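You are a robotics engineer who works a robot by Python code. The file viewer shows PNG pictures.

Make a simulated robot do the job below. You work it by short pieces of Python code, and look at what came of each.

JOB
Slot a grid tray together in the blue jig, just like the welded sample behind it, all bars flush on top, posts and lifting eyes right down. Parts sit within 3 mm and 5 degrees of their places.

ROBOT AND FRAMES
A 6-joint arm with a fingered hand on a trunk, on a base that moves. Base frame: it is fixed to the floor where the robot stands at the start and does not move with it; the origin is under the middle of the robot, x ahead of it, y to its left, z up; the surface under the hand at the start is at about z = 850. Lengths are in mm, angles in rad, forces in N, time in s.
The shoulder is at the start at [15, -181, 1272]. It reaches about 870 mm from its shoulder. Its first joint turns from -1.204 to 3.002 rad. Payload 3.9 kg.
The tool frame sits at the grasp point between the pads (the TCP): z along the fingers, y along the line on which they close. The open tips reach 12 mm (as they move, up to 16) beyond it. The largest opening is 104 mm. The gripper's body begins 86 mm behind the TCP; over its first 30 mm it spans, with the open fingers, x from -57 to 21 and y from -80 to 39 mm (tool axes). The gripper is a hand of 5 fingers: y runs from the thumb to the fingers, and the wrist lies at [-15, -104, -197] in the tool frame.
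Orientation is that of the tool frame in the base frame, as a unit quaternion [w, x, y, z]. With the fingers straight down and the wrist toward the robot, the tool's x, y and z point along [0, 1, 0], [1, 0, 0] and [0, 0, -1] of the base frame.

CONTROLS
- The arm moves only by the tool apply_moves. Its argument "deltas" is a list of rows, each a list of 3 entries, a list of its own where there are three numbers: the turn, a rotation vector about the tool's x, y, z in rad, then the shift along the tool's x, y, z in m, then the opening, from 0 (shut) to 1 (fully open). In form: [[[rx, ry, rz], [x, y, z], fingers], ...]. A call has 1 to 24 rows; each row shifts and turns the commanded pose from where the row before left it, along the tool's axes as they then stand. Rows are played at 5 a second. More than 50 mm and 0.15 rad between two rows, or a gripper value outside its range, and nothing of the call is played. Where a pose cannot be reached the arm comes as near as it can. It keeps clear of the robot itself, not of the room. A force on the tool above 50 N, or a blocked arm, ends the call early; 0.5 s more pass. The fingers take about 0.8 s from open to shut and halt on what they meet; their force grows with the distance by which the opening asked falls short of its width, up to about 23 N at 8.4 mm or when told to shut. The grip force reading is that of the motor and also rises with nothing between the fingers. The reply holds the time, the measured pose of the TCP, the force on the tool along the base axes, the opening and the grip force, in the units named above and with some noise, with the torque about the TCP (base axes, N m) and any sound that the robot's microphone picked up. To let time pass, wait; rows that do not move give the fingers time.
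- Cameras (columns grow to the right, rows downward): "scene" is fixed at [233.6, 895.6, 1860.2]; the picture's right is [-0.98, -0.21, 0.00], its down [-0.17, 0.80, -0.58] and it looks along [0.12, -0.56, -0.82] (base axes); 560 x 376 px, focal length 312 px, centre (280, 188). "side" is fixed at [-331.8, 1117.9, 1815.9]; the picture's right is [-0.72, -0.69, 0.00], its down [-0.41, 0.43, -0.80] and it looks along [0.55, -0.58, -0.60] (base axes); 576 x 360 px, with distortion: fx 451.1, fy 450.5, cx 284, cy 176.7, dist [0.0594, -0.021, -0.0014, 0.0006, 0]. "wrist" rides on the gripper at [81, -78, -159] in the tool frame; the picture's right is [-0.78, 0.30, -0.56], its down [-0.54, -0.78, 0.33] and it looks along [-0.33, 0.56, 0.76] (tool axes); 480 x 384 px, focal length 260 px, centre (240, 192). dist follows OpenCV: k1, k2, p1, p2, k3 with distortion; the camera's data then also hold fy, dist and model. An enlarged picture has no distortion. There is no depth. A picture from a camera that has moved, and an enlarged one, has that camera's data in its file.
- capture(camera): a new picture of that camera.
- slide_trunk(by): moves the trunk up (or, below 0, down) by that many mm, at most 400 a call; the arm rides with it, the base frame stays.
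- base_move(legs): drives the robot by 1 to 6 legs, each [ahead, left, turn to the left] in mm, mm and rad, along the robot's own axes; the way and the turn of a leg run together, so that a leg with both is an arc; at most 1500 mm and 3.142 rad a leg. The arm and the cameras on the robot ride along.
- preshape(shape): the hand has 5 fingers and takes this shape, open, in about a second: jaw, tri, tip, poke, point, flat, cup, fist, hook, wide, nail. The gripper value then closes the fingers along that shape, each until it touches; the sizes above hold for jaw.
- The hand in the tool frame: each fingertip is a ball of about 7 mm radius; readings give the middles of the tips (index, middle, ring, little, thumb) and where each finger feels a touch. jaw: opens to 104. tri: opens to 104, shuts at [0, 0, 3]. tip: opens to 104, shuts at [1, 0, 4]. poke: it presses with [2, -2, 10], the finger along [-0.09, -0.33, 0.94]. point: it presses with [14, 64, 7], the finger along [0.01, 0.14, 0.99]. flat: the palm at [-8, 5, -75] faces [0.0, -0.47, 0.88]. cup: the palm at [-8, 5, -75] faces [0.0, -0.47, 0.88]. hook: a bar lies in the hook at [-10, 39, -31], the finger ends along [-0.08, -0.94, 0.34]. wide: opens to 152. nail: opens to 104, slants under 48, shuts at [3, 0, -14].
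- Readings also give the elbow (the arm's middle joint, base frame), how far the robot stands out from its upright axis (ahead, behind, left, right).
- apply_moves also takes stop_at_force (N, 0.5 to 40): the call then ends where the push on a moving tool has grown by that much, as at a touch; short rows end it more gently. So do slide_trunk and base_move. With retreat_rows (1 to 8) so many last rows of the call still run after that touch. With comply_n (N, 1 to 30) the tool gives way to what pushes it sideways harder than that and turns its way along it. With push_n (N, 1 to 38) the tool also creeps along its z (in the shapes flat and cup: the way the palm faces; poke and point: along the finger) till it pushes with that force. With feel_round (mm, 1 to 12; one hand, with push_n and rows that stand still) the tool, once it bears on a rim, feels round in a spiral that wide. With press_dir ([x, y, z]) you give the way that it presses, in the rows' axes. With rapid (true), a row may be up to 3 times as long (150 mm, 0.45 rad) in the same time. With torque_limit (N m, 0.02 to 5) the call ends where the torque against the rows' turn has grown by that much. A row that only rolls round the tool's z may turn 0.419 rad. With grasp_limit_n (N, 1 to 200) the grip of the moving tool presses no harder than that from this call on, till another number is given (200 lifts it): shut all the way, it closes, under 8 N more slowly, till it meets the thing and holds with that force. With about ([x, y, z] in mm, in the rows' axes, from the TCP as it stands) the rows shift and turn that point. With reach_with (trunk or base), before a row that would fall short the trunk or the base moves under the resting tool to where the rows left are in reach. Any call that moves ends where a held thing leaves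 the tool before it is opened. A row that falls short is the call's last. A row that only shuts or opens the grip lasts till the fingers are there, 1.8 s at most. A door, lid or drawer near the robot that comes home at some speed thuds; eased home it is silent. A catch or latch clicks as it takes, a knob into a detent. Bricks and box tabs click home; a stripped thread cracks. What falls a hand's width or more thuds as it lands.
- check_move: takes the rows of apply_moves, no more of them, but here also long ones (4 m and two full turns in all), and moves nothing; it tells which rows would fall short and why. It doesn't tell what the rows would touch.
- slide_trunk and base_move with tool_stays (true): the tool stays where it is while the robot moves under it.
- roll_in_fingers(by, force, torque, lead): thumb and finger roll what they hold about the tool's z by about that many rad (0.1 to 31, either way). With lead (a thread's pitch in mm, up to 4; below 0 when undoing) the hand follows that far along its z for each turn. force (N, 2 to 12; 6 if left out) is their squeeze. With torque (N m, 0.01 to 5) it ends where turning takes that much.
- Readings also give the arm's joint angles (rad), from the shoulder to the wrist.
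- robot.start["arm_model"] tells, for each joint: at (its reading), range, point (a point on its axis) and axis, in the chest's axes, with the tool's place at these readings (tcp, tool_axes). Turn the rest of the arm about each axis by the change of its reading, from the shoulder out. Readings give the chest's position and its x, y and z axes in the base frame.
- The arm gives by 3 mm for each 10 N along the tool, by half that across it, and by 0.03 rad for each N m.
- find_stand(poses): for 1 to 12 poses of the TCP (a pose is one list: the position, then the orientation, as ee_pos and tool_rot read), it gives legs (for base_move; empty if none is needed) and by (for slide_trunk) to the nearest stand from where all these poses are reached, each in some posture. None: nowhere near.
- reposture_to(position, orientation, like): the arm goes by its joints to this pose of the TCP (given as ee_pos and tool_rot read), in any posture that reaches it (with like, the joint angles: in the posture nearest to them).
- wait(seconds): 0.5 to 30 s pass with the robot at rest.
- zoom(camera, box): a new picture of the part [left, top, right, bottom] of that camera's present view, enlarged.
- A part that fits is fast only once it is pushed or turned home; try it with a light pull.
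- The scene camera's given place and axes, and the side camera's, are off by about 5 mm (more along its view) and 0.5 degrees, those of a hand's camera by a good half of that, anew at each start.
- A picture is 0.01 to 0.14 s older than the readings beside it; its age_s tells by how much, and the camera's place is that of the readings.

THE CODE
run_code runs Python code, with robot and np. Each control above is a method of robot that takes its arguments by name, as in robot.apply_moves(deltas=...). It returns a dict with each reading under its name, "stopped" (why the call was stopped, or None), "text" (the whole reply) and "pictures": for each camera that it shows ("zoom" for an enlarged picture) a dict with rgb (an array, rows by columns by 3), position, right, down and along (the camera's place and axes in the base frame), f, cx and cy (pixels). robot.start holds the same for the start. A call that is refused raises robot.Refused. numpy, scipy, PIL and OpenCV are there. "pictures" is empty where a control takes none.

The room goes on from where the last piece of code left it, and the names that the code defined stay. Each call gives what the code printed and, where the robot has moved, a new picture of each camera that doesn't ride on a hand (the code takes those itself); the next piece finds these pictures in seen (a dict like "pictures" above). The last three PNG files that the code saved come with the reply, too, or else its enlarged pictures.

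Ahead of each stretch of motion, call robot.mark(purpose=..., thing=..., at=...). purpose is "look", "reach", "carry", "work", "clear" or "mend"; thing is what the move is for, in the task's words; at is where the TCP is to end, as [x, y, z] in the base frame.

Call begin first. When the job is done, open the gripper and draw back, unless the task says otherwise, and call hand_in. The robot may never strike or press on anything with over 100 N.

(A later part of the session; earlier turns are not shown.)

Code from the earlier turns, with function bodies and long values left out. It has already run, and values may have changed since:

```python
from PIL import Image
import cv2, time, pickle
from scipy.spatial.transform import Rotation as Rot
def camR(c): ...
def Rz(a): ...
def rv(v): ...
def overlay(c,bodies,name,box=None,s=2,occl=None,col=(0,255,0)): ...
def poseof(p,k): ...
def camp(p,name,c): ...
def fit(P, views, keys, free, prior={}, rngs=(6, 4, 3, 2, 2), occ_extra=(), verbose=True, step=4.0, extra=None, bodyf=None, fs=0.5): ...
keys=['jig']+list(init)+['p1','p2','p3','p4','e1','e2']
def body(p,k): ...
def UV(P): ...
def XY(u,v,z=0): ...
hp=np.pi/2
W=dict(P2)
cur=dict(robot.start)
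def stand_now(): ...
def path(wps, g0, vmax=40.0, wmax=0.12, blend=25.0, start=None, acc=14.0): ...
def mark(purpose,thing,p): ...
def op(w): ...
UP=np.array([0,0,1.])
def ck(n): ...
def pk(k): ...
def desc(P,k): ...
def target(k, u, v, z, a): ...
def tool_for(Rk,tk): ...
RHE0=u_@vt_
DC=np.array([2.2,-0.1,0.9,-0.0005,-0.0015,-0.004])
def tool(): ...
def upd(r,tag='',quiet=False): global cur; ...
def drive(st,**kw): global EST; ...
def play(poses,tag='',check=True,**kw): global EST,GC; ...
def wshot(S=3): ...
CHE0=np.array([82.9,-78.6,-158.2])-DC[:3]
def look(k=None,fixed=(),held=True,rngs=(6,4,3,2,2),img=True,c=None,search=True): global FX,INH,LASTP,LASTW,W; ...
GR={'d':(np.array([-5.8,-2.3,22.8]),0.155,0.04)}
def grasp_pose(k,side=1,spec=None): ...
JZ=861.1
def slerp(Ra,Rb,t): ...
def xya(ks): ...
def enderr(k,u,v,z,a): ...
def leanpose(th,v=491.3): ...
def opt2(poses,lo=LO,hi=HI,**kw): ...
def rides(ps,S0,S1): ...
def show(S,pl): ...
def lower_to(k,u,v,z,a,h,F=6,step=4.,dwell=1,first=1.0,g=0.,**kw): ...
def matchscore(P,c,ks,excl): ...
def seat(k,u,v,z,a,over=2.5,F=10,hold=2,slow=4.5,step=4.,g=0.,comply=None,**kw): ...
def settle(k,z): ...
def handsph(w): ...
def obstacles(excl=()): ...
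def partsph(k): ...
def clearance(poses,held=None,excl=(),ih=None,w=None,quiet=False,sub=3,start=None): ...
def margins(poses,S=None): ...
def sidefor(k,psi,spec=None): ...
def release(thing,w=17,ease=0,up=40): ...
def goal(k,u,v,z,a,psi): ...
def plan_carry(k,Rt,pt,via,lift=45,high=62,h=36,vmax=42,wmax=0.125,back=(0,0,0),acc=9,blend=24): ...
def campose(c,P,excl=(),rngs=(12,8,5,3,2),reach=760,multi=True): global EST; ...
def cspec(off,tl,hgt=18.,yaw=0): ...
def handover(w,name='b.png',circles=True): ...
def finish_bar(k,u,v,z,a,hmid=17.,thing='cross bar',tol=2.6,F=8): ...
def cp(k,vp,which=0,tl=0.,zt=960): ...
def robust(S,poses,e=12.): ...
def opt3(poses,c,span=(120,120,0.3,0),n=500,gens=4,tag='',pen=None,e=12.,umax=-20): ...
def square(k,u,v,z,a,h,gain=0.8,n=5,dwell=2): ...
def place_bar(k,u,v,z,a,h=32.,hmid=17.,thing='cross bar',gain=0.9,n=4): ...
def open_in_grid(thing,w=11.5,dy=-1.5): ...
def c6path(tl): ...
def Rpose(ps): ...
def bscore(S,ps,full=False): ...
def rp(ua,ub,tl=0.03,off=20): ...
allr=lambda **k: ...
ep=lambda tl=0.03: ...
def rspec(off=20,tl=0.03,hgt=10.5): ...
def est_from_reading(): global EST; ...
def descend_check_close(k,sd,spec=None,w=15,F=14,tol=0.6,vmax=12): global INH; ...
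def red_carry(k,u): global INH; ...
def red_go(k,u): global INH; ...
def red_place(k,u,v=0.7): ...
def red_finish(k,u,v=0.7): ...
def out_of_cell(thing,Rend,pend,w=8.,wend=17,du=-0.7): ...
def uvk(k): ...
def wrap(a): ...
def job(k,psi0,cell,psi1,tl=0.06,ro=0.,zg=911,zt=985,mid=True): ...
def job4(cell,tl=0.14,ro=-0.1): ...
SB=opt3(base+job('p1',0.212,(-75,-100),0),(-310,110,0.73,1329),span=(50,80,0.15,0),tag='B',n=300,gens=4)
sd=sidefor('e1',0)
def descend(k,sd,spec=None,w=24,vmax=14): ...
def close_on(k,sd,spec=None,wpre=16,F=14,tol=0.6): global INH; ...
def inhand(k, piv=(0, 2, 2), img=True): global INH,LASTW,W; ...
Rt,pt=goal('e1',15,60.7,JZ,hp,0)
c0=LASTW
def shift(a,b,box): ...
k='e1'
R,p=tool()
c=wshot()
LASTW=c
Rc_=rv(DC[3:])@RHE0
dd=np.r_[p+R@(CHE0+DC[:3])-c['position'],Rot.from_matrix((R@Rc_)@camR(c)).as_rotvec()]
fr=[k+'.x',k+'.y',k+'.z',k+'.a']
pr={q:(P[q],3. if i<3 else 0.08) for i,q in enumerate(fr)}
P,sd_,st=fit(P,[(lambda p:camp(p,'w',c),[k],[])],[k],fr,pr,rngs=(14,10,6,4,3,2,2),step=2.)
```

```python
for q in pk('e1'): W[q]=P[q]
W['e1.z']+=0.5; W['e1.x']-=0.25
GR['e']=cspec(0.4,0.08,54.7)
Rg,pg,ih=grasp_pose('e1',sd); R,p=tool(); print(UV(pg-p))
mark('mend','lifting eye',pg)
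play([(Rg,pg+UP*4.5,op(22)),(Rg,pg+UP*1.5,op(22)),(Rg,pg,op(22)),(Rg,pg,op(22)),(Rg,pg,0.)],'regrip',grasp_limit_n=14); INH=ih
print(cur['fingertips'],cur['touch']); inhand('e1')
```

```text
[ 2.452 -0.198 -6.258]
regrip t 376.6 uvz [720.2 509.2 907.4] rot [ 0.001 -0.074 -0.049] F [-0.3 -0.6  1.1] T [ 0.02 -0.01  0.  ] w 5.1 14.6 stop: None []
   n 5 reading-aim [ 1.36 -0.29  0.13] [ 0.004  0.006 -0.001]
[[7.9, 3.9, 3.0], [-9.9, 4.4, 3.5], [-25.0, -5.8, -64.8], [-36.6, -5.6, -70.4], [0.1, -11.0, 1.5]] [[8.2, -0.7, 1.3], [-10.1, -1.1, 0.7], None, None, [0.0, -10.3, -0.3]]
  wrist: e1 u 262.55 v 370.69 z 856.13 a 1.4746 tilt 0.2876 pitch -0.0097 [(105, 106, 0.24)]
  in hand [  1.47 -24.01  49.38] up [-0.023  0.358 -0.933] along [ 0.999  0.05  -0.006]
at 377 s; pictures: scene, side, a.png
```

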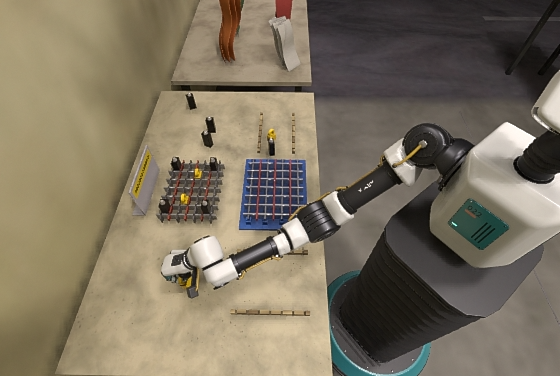

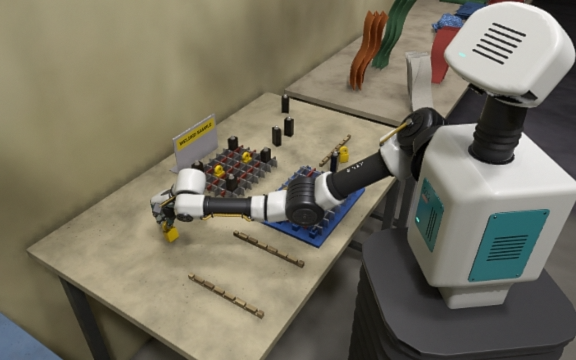

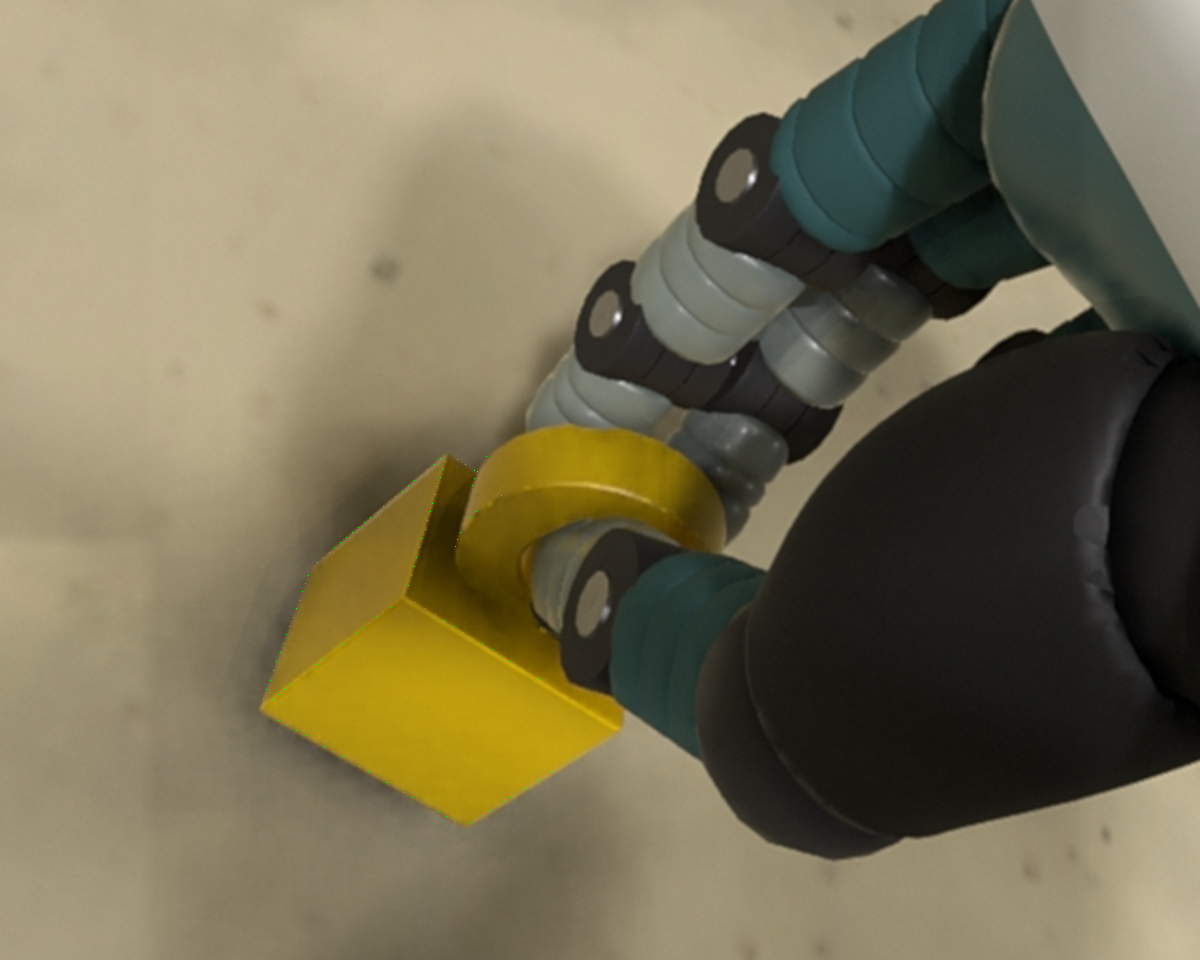

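```python
Rt,pt=goal('e1',15,60.7,JZ,hp,0); print(UV(pt),UV(Rt[:,1]),UV(Rt[:,2]))
def jobE(k,psi0,cell,tl): 
    L=job(k,psi0,cell,0,tl,0,zg=905,zt=975); return L
baseE=jobE('e1',-0.05,(15,60),0.366)[2:4]+jobE('e2',-0.738,(-15,-60),0.36)
print(robust(SB[None],baseE)); show(SB,baseE)
SB2=opt3(baseE+job('p1',0.212,(-75,-100),0),(-320,150,0.65,1329),span=(120,200,0.4,0),tag='B',n=400,gens=4)
```

```text
[456.127 201.891 915.826] [0.932 0.05  0.358] [ 0.359 -0.006 -0.933]
(array([0.274]), array([0]))
[451.41 201.19 916.     0.     0.37   0.  ] [0.3] [ 0.56  0.26  0.95 -0.55 -0.74  0.96] [54.] [0.26]
[451.41 201.19 975.     0.     0.37   0.  ] [0.32] [ 0.56  0.28  1.14 -0.44 -0.91  0.82] [58.] [0.34]
[ 458.21 -144.7   905.     -0.74    0.36    0.  ] [0.61] [ 0.31  0.69  0.91 -0.37 -1.02  1.5 ] [118.] [0.25]
[ 458.21 -144.7   975.     -0.74    0.36    0.  ] [0.68] [ 0.25  0.8   1.16 -0.22 -1.21  1.41] [134.] [0.27]
[421.41  81.19 916.     0.     0.36   0.  ] [0.45] [ 0.21  0.5   1.35 -0.26 -0.82  0.94] [83.] [0.36]
[421.41  81.19 975.     0.     0.36   0.  ] [0.51] [ 0.22  0.57  1.52 -0.16 -0.98  0.88] [96.] [0.41]
[446.06 -70.16 975.    -0.49   0.36   0.  ] [0.65] [ 0.18  0.75  1.35 -0.21 -1.16  1.29] [124.] [0.32]
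[433.92   4.39 975.    -0.25   0.36   0.  ] [0.59] [ 0.18  0.67  1.46 -0.2  -1.08  1.12] [111.] [0.37]
   B [-344.07   91.74    0.81 1329.  ] 0.351 [451.41 201.19 916.     0.     0.37   0.  ]
at 377 s; pictures: none, as the robot has not moved
```

```python
def ride_pose(Rt,pt,S1,S0):
    d=S0[2]-S1[2]; return Rz(d)@Rt, Rz(d)@(pt-XY(S1[0],S1[1],0))+XY(S0[0],S0[1],0)
S0=stand_now(); Rr,pr=ride_pose(Rt,pt+UP*48,SB2,S0); R,p=tool(); print(UV(pr),UV(Rr[:,1]))
ps=path([(slerp(R,Rr,0.4),p+UP*20,0.),(Rr,pr,0.)],0.,vmax=22,wmax=0.07,acc=5,blend=10)
print(len(ps),margins(ps))
mark('carry','lifting eye',pt)
play(ps,'lift'); print(cur['fingertips'],cur['touch']); inhand('e1',piv=(0,-5,3))
```

```text
[750.954 486.064 963.826] [ 0.932 -0.06   0.358]
9 [0.43, 0.42, 0.4, 0.38, 0.38, 0.38, 0.38, 0.39, 0.39]
lift t 378.8 uvz [752.3 484.2 963.5] rot [-0.034 -0.367 -0.066] F [ 0.8 -0.6 -2.5] T [0.01 0.01 0.01] w 5.1 14.0 stop: None []
   n 9 reading-aim [ 1.33 -1.83 -0.33] [ 0.002 -0.001  0.003]
[[8.1, 3.8, 3.0], [-9.9, 4.4, 3.5], [-24.4, -3.9, -66.1], [-36.6, -5.6, -70.4], [-0.1, -11.8, 1.5]] [[8.3, 0.4, 0.5], [-10.0, -1.0, 1.2], None, None, [-1.4, -10.9, 0.9]]
  wrist: e1 u 309.74 v 343.57 z 907.45 a 1.4663 tilt 0.0078 pitch 0.0120 [(104, 106, 0.18)]
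  in hand [ -0.35 -24.61  50.97] up [-0.011  0.366 -0.93 ] along [1.    0.033 0.001]
at 379 s; pictures: scene, side, a.png
```

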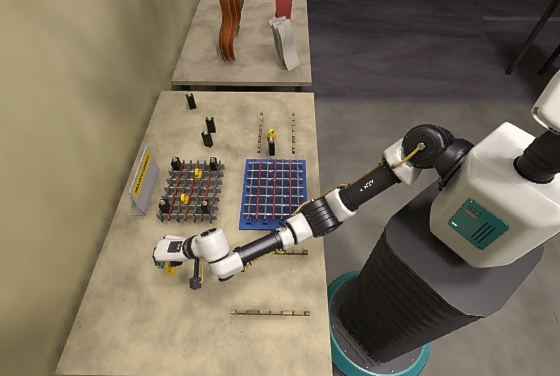

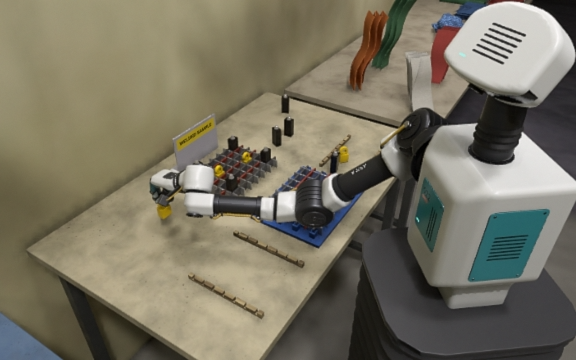

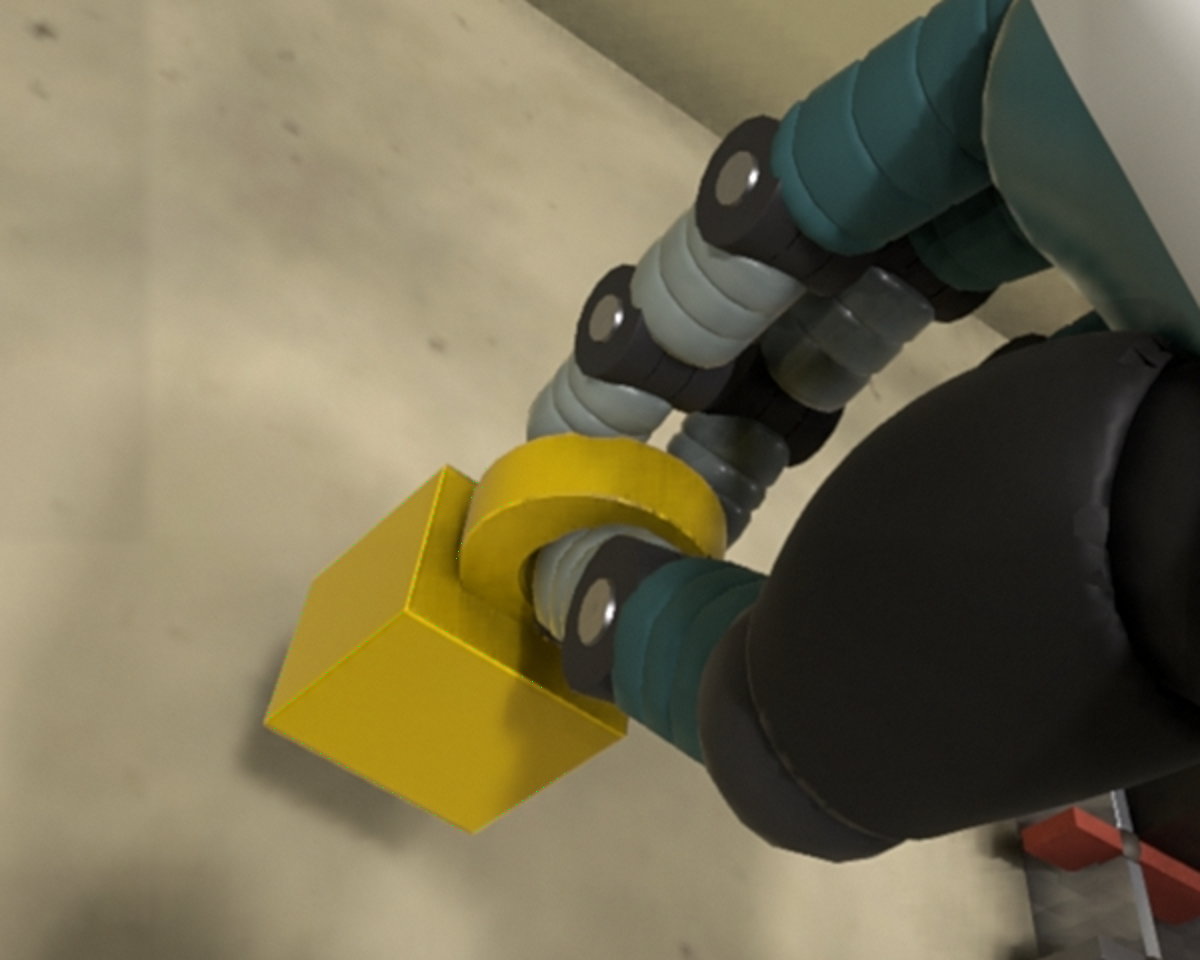

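```python
drive(SB2)
look('e1',fixed=('scene','side')); enderr('e1',15,60.7,JZ,hp)
```

```text
base t 381.8 uvz [454.3 204.8 962.6] rot [-0.014 -0.366  0.057] F [-0.5 -0.2 -2.8] T [ 0.03 -0.03  0.  ] w 4.8 14.4 stop: None []
  stand [-351.449   87.172    0.816 1329.4  ]
  seen-reading [ 0.22  0.44 -1.08] [ 0. -0. -0.] seen-aim [ 0.22  0.44 -1.08] [ 0. -0. -0.] scores [1364, 1363, 1363, 1360, 1358, 1351]
  wrist: e1 u 11.39 v 62.85 z 908.26 a 1.6297 tilt -0.0215 pitch 0.0216 [(79, 82, 0.19)]
  all:   e1 u 12.41 v 62.24 z 906.70 a 1.6284 tilt -0.0152 pitch 0.0197 [(80, 82, 0.35), (37, 38, 0.51), (62, 62, 0.39)]
  in hand [ -0.26 -25.05  49.13] up [-0.004  0.343 -0.939] along [ 1.    -0.003 -0.005]
   end errors [[-1.67, 1.57, 45.91], [-3.51, 1.51, 45.28]]
at 382 s; pictures: scene, side, a.png, b.png
```

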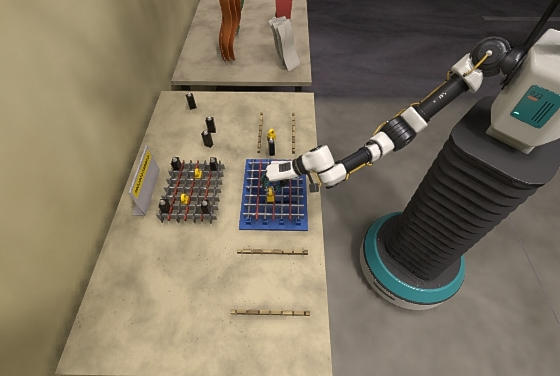

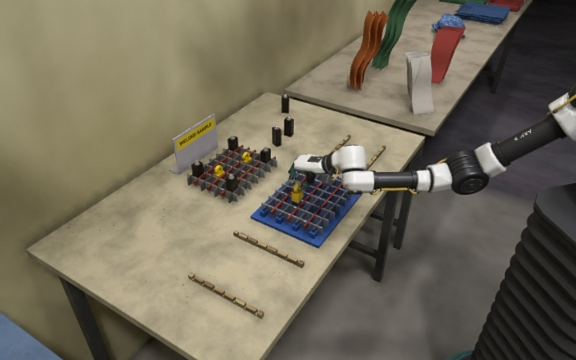

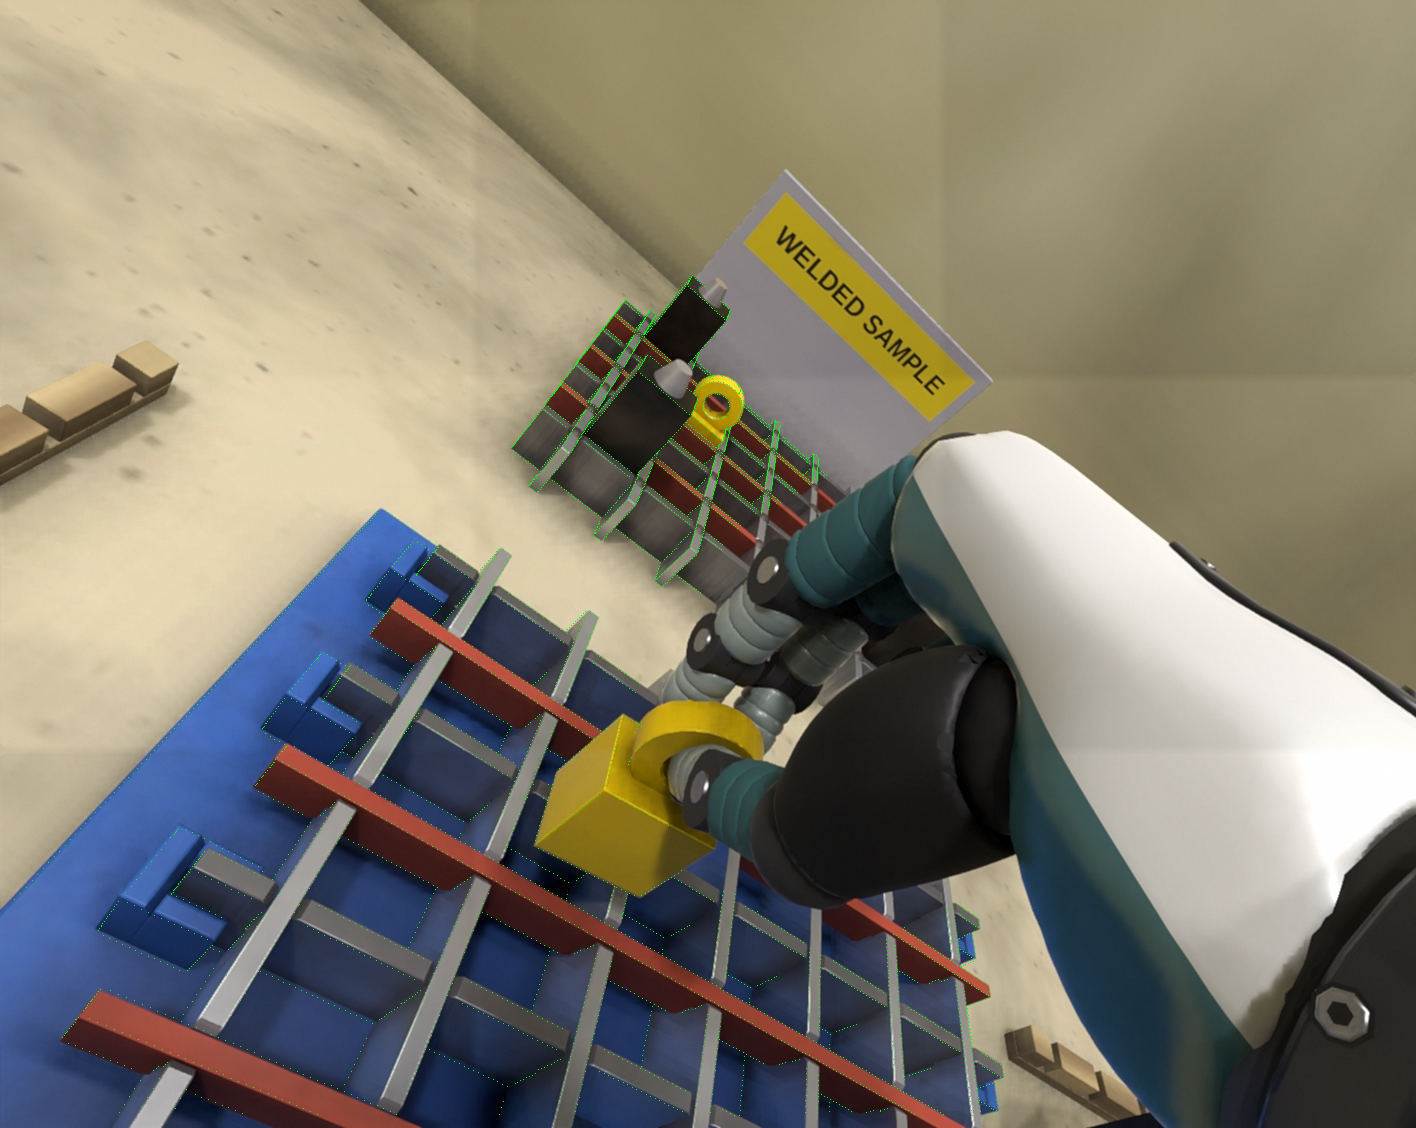

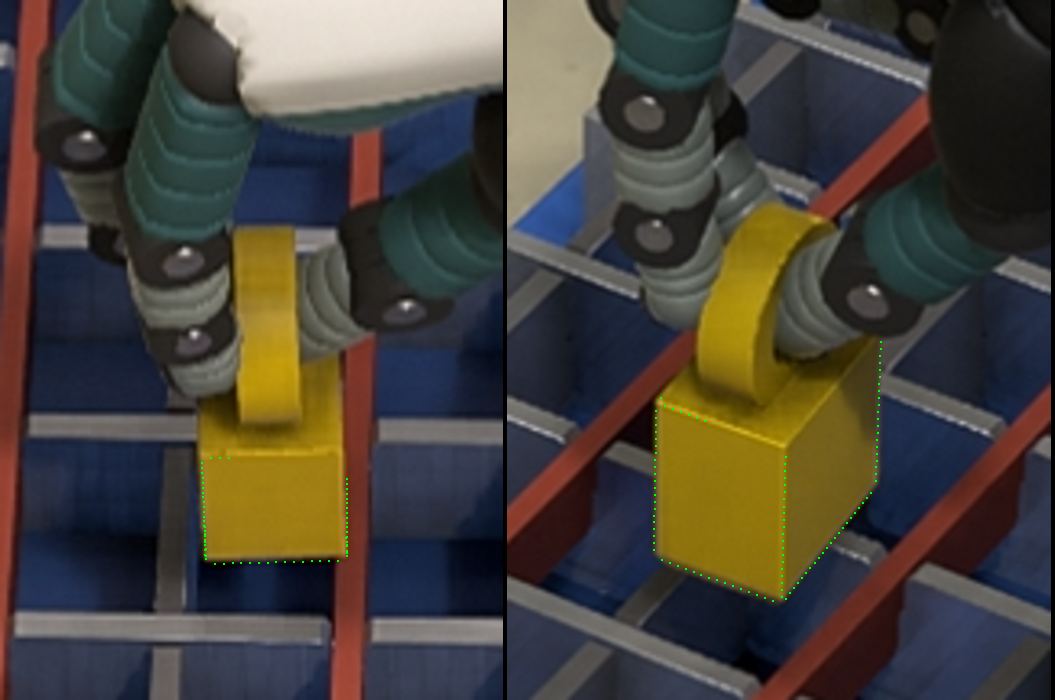

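```python
k='e1'; c=LASTW; P=dict(LASTP); ks=[q for q in keys if q!=k]
vs=[(lambda p:camp(p,'w',c),[k],ks)]+[(lambda p,cam=cam:camp(p,cam,FX[cam]),[k],ks) for cam in FX]
for dims in(['eA','eB','eH','ez'],['eA','eB','eH','ez','eR','eT','eC','er']):
    Q,sd_,st=fit(P,vs,[k],pk(k)+dims,{q:(P[q],2.) for q in dims},rngs=(4,3,2,2),step=1.5)
    print(desc(Q,k),{q:(round(Q[q],2),round(sd_[q],2)) for q in dims},st)
overlay(camp(Q,'w',c),[body(Q,k)],'a.png',(500,660,800,920),4)
ims=[overlay(camp(Q,cam,FX[cam]),[body(Q,k)],None,(0,0)+FX[cam]['rgb'].shape[1::-1],700/FX[cam]['rgb'].shape[0]) for cam in FX]
Image.fromarray(np.concatenate([i[:699] for i in ims],1)).save('b.png')
```

```text
e1 u 12.48 v 62.11 z 906.33 a 1.6278 tilt -0.0158 pitch 0.0213 {'eA': (np.float64(23.74), np.float64(0.1)), 'eB': (np.float64(33.34), np.float64(0.12)), 'eH': (np.float64(36.4), np.float64(0.36)), 'ez': (np.float64(3.88), np.float64(0.45))} {(0, 'e1'): (130, 134, 0.22), (1, 'e1'): (63, 64, 0.25), (2, 'e1'): (105, 106, 0.43)}
e1 u 12.47 v 62.12 z 906.75 a 1.6277 tilt -0.0153 pitch 0.0209 {'eA': (np.float64(23.73), np.float64(0.1)), 'eB': (np.float64(33.35), np.float64(0.14)), 'eH': (np.float64(35.97), np.float64(1.19)), 'ez': (np.float64(3.46), np.float64(1.2)), 'eR': (np.float64(16.1), np.float64(0.45)), 'eT': (np.float64(10.63), np.float64(1.55)), 'eC': (np.float64(47.6), np.float64(1.37)), 'er': (np.float64(8.3), np.float64(1.96))} {(0, 'e1'): (130, 134, 0.2), (1, 'e1'): (62, 63, 0.26), (2, 'e1'): (105, 106, 0.43)}
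at 382 s; pictures: a.png, b.png
```

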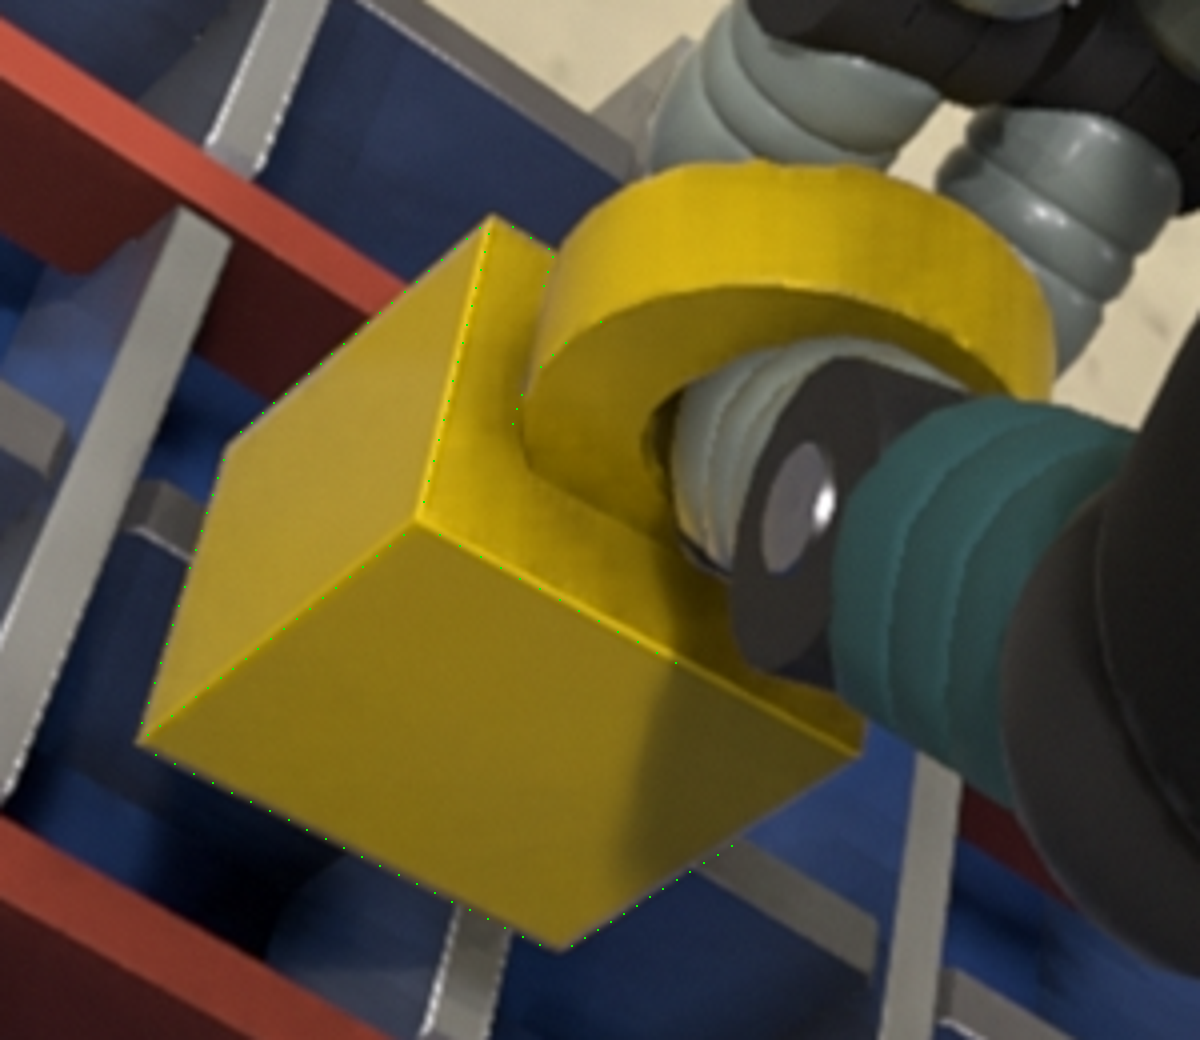

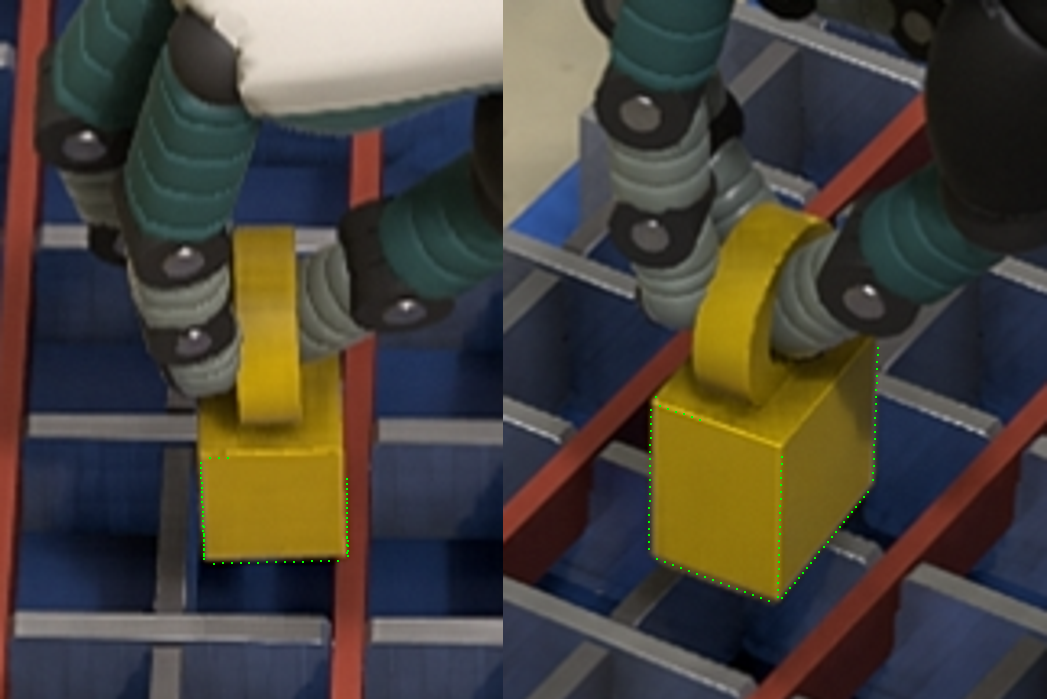

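```python
W['eA']=23.65; W['eB']=33.28
for q in pk(k): W[q]=Q[q]
R,p=tool(); Rk,tk=poseof(W,k); INH=(R.T@Rk,R.T@(tk-p))
square('e1',15.05,60.75,JZ,hp,33.,gain=1.0,n=4,dwell=1)
look('e1',fixed=('scene','side')); enderr('e1',15.05,60.75,JZ,hp)
```

```text
align t 384.0 uvz [457.8 201.9 951.6] rot [-0.004 -0.352 -0.002] F [ 0.5  0.  -2.4] T [ 0.02 -0.04  0.  ] w 4.3 14.4 stop: None []
   n 5 reading-aim [-0.33 -0.5   2.81] [-0.001 -0.002  0.001]
   tips [[8.4, 3.1, 2.9], [-8.8, 3.7, 3.1], [-24.4, -3.9, -66.1], [-36.6, -5.6, -70.4], [-2.0, -12.4, 1.4]]
  seen-reading [-1.35 -0.38 -2.12] [-0.    -0.002 -0.003] seen-aim [-1.68 -0.88  0.68] [-0.001 -0.004 -0.002] scores [1430, 1428, 1427, 1421, 1417, 1412]
  wrist: e1 u 12.95 v 59.42 z 895.00 a 1.6432 tilt -0.0032 pitch 0.0101 [(90, 90, 0.22)]
  all:   e1 u 13.10 v 59.26 z 894.71 a 1.6410 tilt -0.0017 pitch 0.0102 [(90, 90, 0.27), (39, 39, 0.28), (72, 73, 0.44)]
  in hand [ -0.96 -25.43  49.  ] up [ 0.007  0.344 -0.939] along [ 0.997 -0.073 -0.02 ]
   end errors [[-0.82, -1.45, 33.77], [-3.07, -1.53, 33.44]]
at 384 s; pictures: scene, side, a.png, b.png
```

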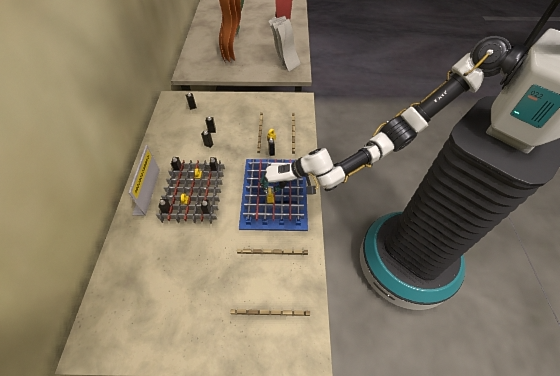

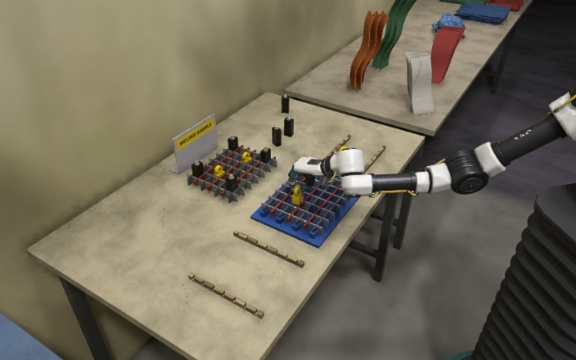

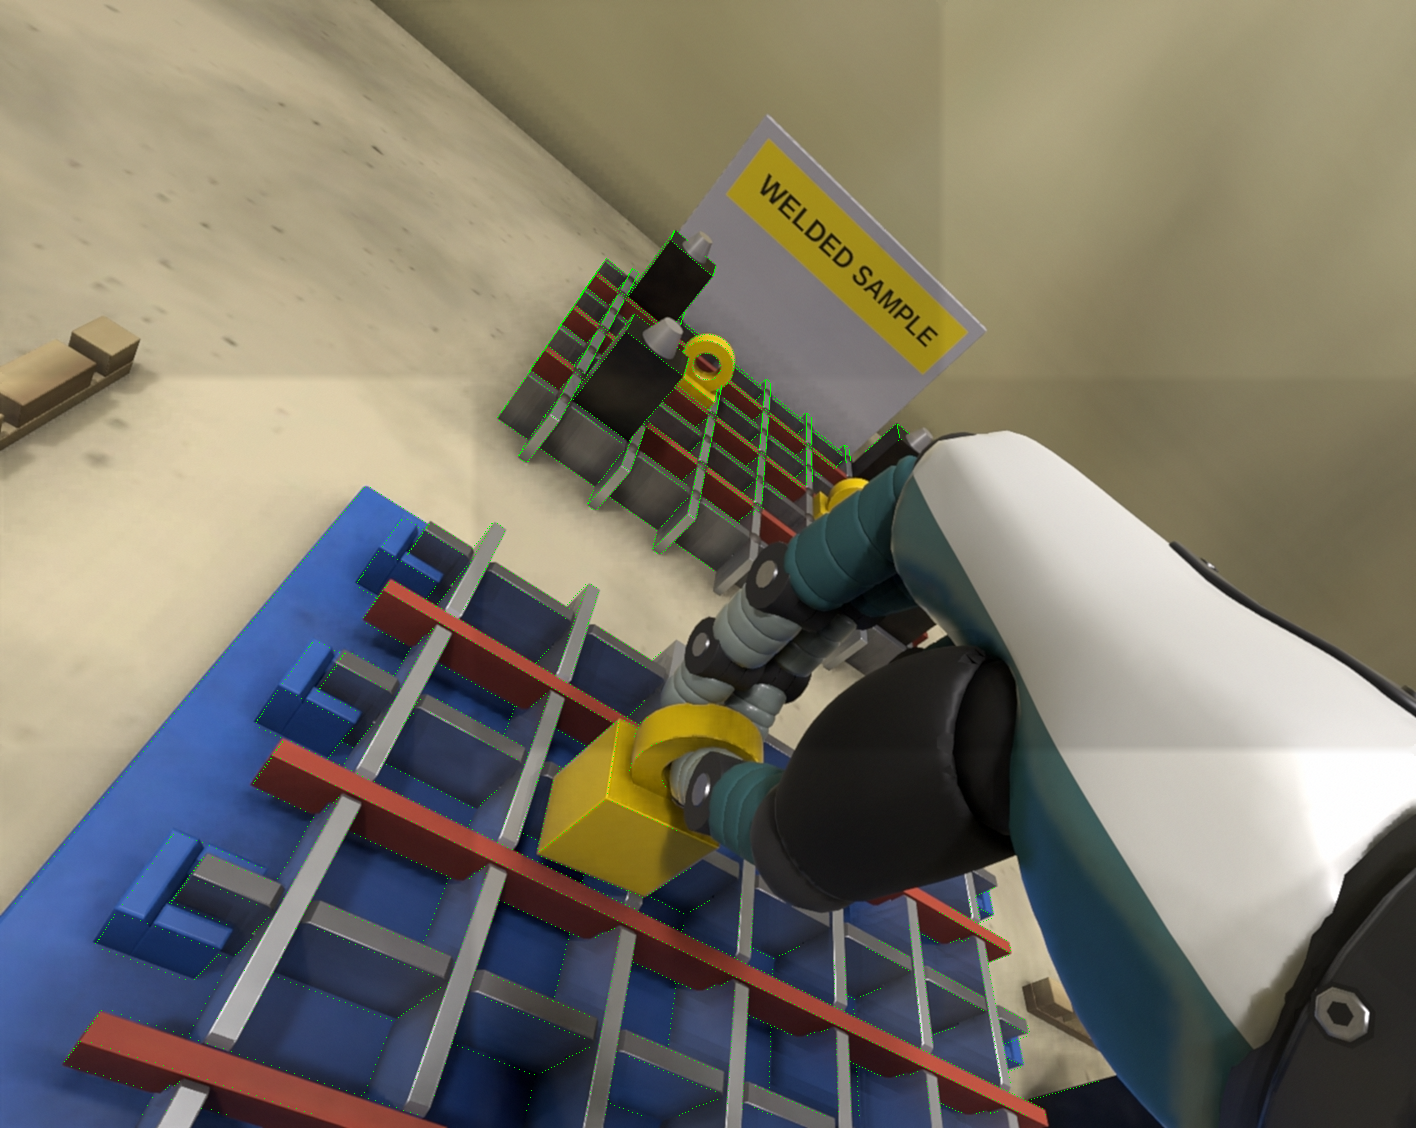

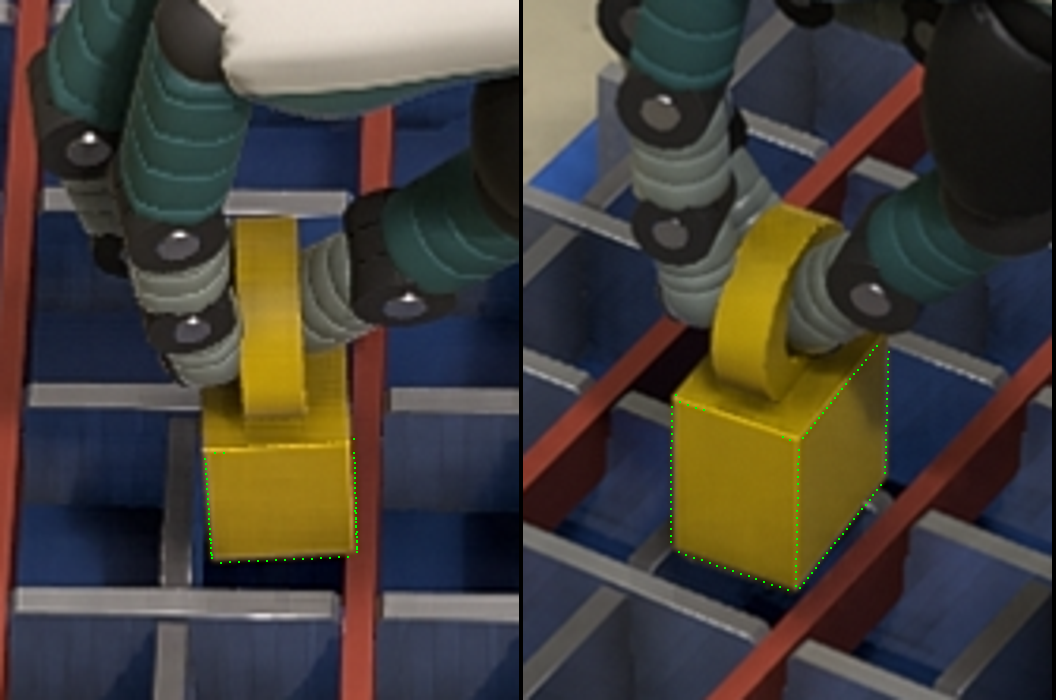

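```python
def enter(k,u,v,h=26.,F=5,hold=3,step=1.6,gain=1.0):
    Rk,tk=target(k,u,v,JZ,hp); R0,_=poseof(W,k); e=Rot.from_matrix(R0@Rk.T).as_rotvec()[2]
    Rt,pt=tool_for(Rz((1-gain)*e)@Rk,tk); R,p=tool(); h0=poseof(W,k)[1][2]-JZ
    mark('work',{'e':'lifting eye','p':'post'}[k[0]],pt)
    h1=max(32.,h0-1.2); ps=[]
    for i in range(hold):
        t=min(1,(i+1)/max(1,hold-1)); ps.append((slerp(R,Rt,t),p+(pt+UP*(h0+(h1-h0)*(i+1)/hold)-p)*t,0.))
    n=int(np.ceil((h1-h)/step)); ps+=[(Rt,pt+UP*x,0.) for x in np.linspace(h1,h,n+1)[1:]]
    play(ps,'enter',stop_at_force=F); print('   tips',cur['fingertips'])
enter('e1',15.05,60.75)
look('e1',fixed=('scene','side')); enderr('e1',15.05,60.75,JZ,hp)
```

```text
enter t 386.1 uvz [460.5 202.6 942.4] rot [-0.005 -0.348 -0.072] F [-0.4  0.3 -2.7] T [-0.01  0.    0.03] w 4.4 14.3 stop: None []
   n 8 reading-aim [2.03 0.62 0.54] [0.001 0.003 0.004]
   tips [[8.4, 3.1, 2.9], [-8.4, 3.2, 2.6], [-24.4, -3.9, -66.1], [-36.6, -5.6, -70.4], [-1.0, -12.5, 1.4]]
  seen-reading [-1.   -1.3  -1.32] [-0.001 -0.001 -0.004] seen-aim [ 1.03 -0.68 -0.78] [-0.     0.003  0.001] scores [1463, 1458, 1445, 1443, 1438, 1430]
  wrist: e1 u 15.84 v 61.84 z 886.31 a 1.5277 tilt -0.0001 pitch -0.0282 [(78, 79, 0.35)]
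  all:   e1 u 15.62 v 61.76 z 887.09 a 1.5396 tilt -0.0059 pitch -0.0177 [(82, 83, 0.38), (36, 40, 0.45), (61, 62, 0.32)]
  in hand [  0.72 -25.58  48.15] up [-0.011  0.337 -0.942] along [ 0.999 -0.037 -0.025]
   end errors [[0.07, 1.02, 25.71], [1.07, 1.0, 26.28]]
at 386 s; pictures: scene, side, a.png, b.png
```

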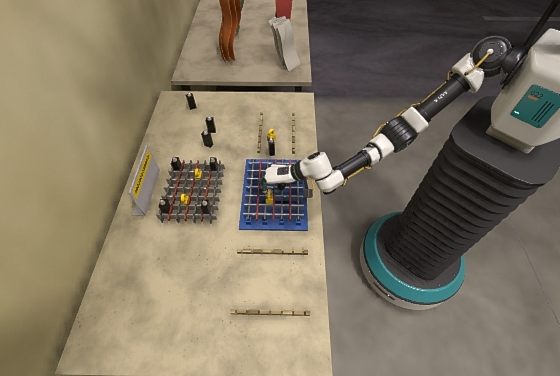

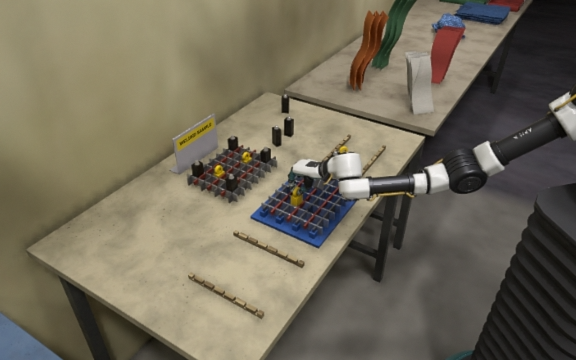

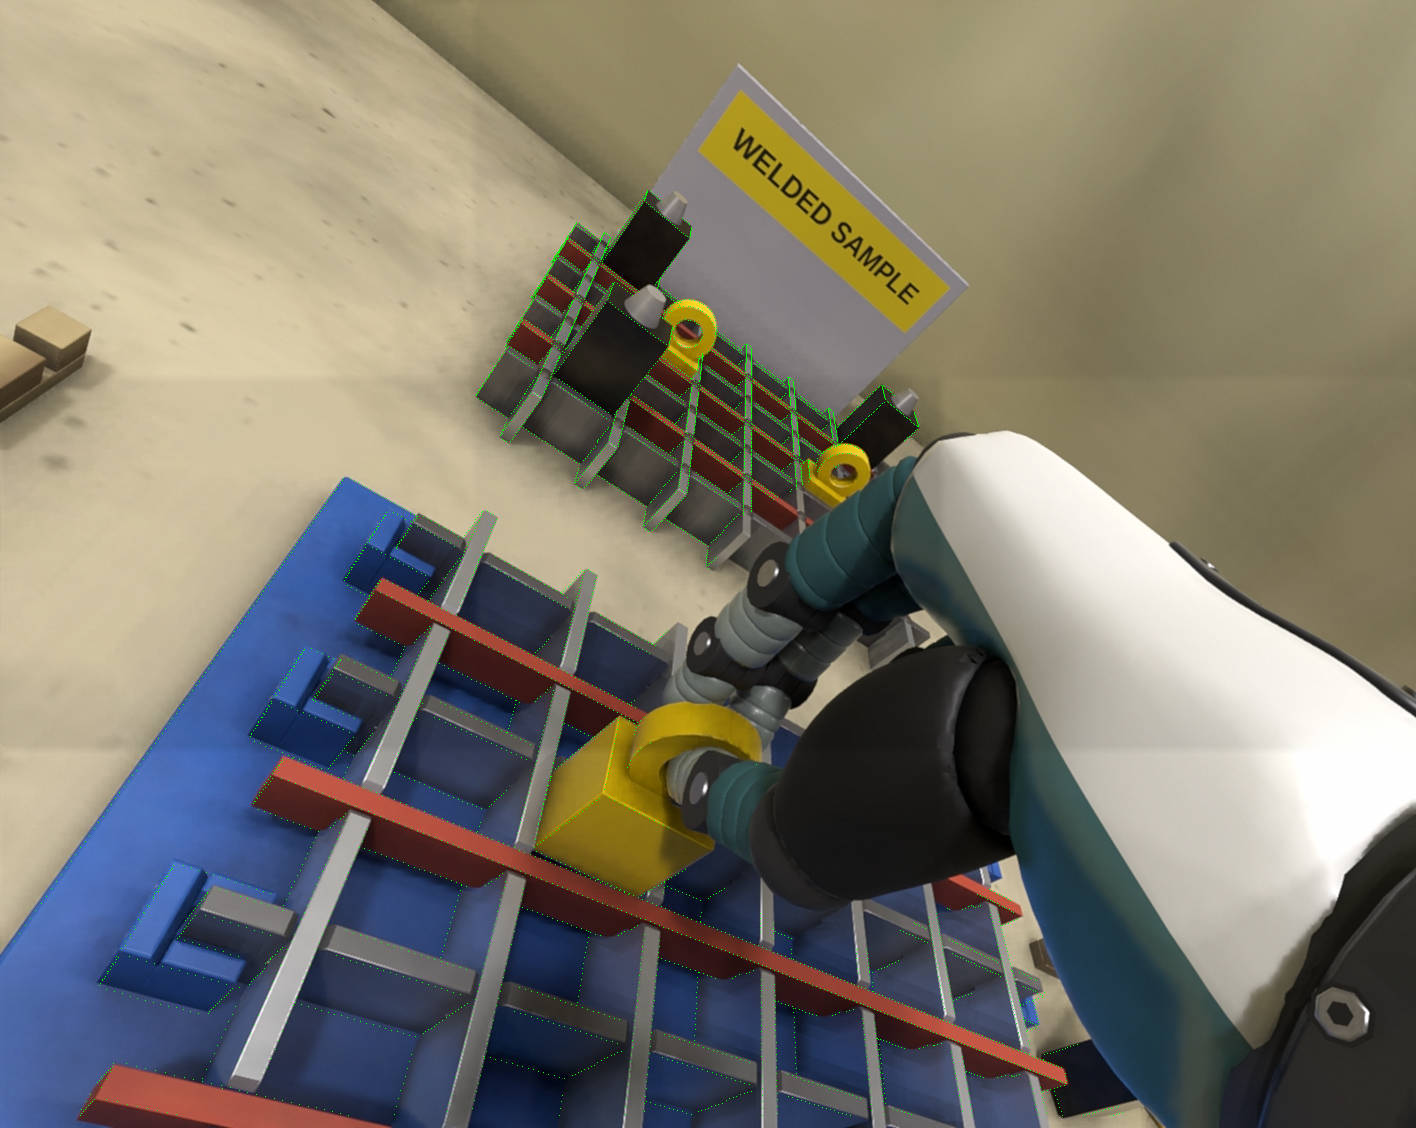

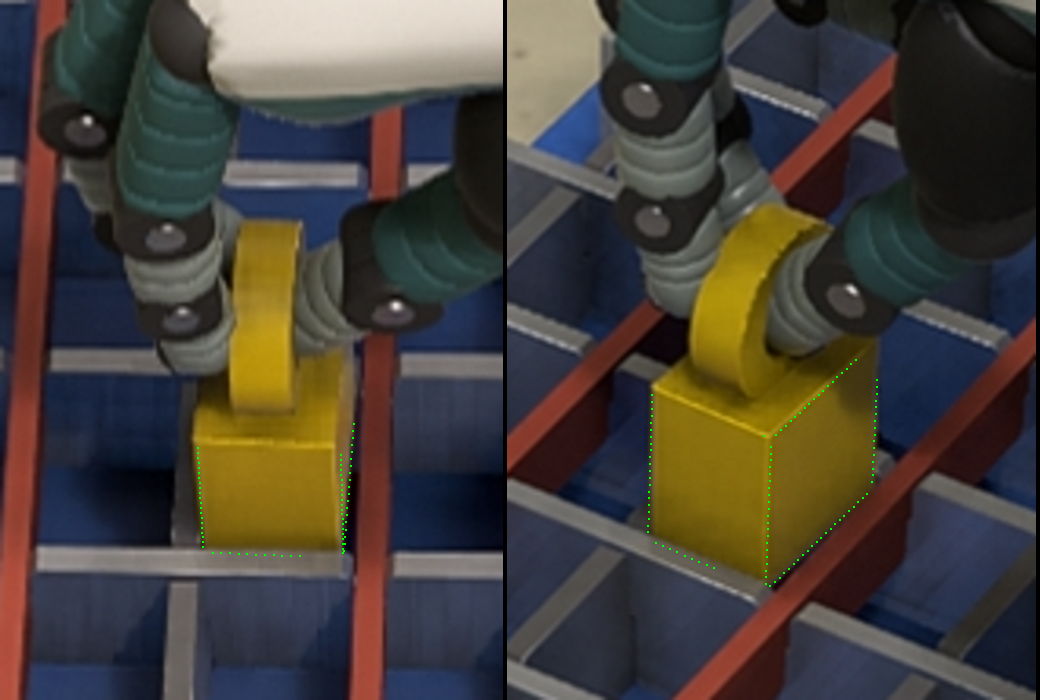

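```python
seat('e1',15.2,60.9,JZ,hp,over=2.,F=7,hold=1,slow=4.5,step=4.)
look('e1',fixed=('scene','side')); enderr('e1',15.05,60.75,JZ,hp); print(cur['touch'])
```

```text
seat t 388.5 uvz [457.1 202.4 918.2] rot [-0.015 -0.349 -0.041] F [-0.6  0.2  2.4] T [-0.03  0.06 -0.02] w 4.3 14.0 stop: None []
   n 10 reading-aim [-2.33  0.81  5.14] [ 0.004 -0.005  0.002]
   tips [[8.4, 3.1, 2.9], [-8.4, 3.2, 2.6], [-24.4, -3.9, -66.1], [-36.6, -5.6, -70.4], [-1.2, -12.5, 1.7]]
  seen-reading [ 1.38 -0.25 -1.75] [-0.002 -0.001 -0.003] seen-aim [-0.95  0.56  3.39] [ 0.001 -0.006 -0.001] scores [1353, 1351, 1344, 1341, 1340, 1329]
  wrist: e1 u 15.24 v 59.55 z 862.29 a 1.5230 tilt -0.0120 pitch 0.0439 [(47, 50, 0.33)]
  all:   e1 u 14.88 v 60.39 z 862.88 a 1.5369 tilt -0.0128 pitch 0.0339 [(45, 48, 0.35), (7, 7, 0.32), (13, 13, 0.38)]
  in hand [ -0.42 -25.13  47.87] up [ 0.024  0.33  -0.944] along [ 1.    -0.018  0.019]
   end errors [[-0.71, -0.34, 2.32], [0.38, -0.38, 1.24]]
[[8.2, -1.1, 0.6], [-9.1, -1.3, 0.8], None, None, [-3.1, -12.3, 2.4]]
at 389 s; pictures: scene, side, a.png, b.png
```

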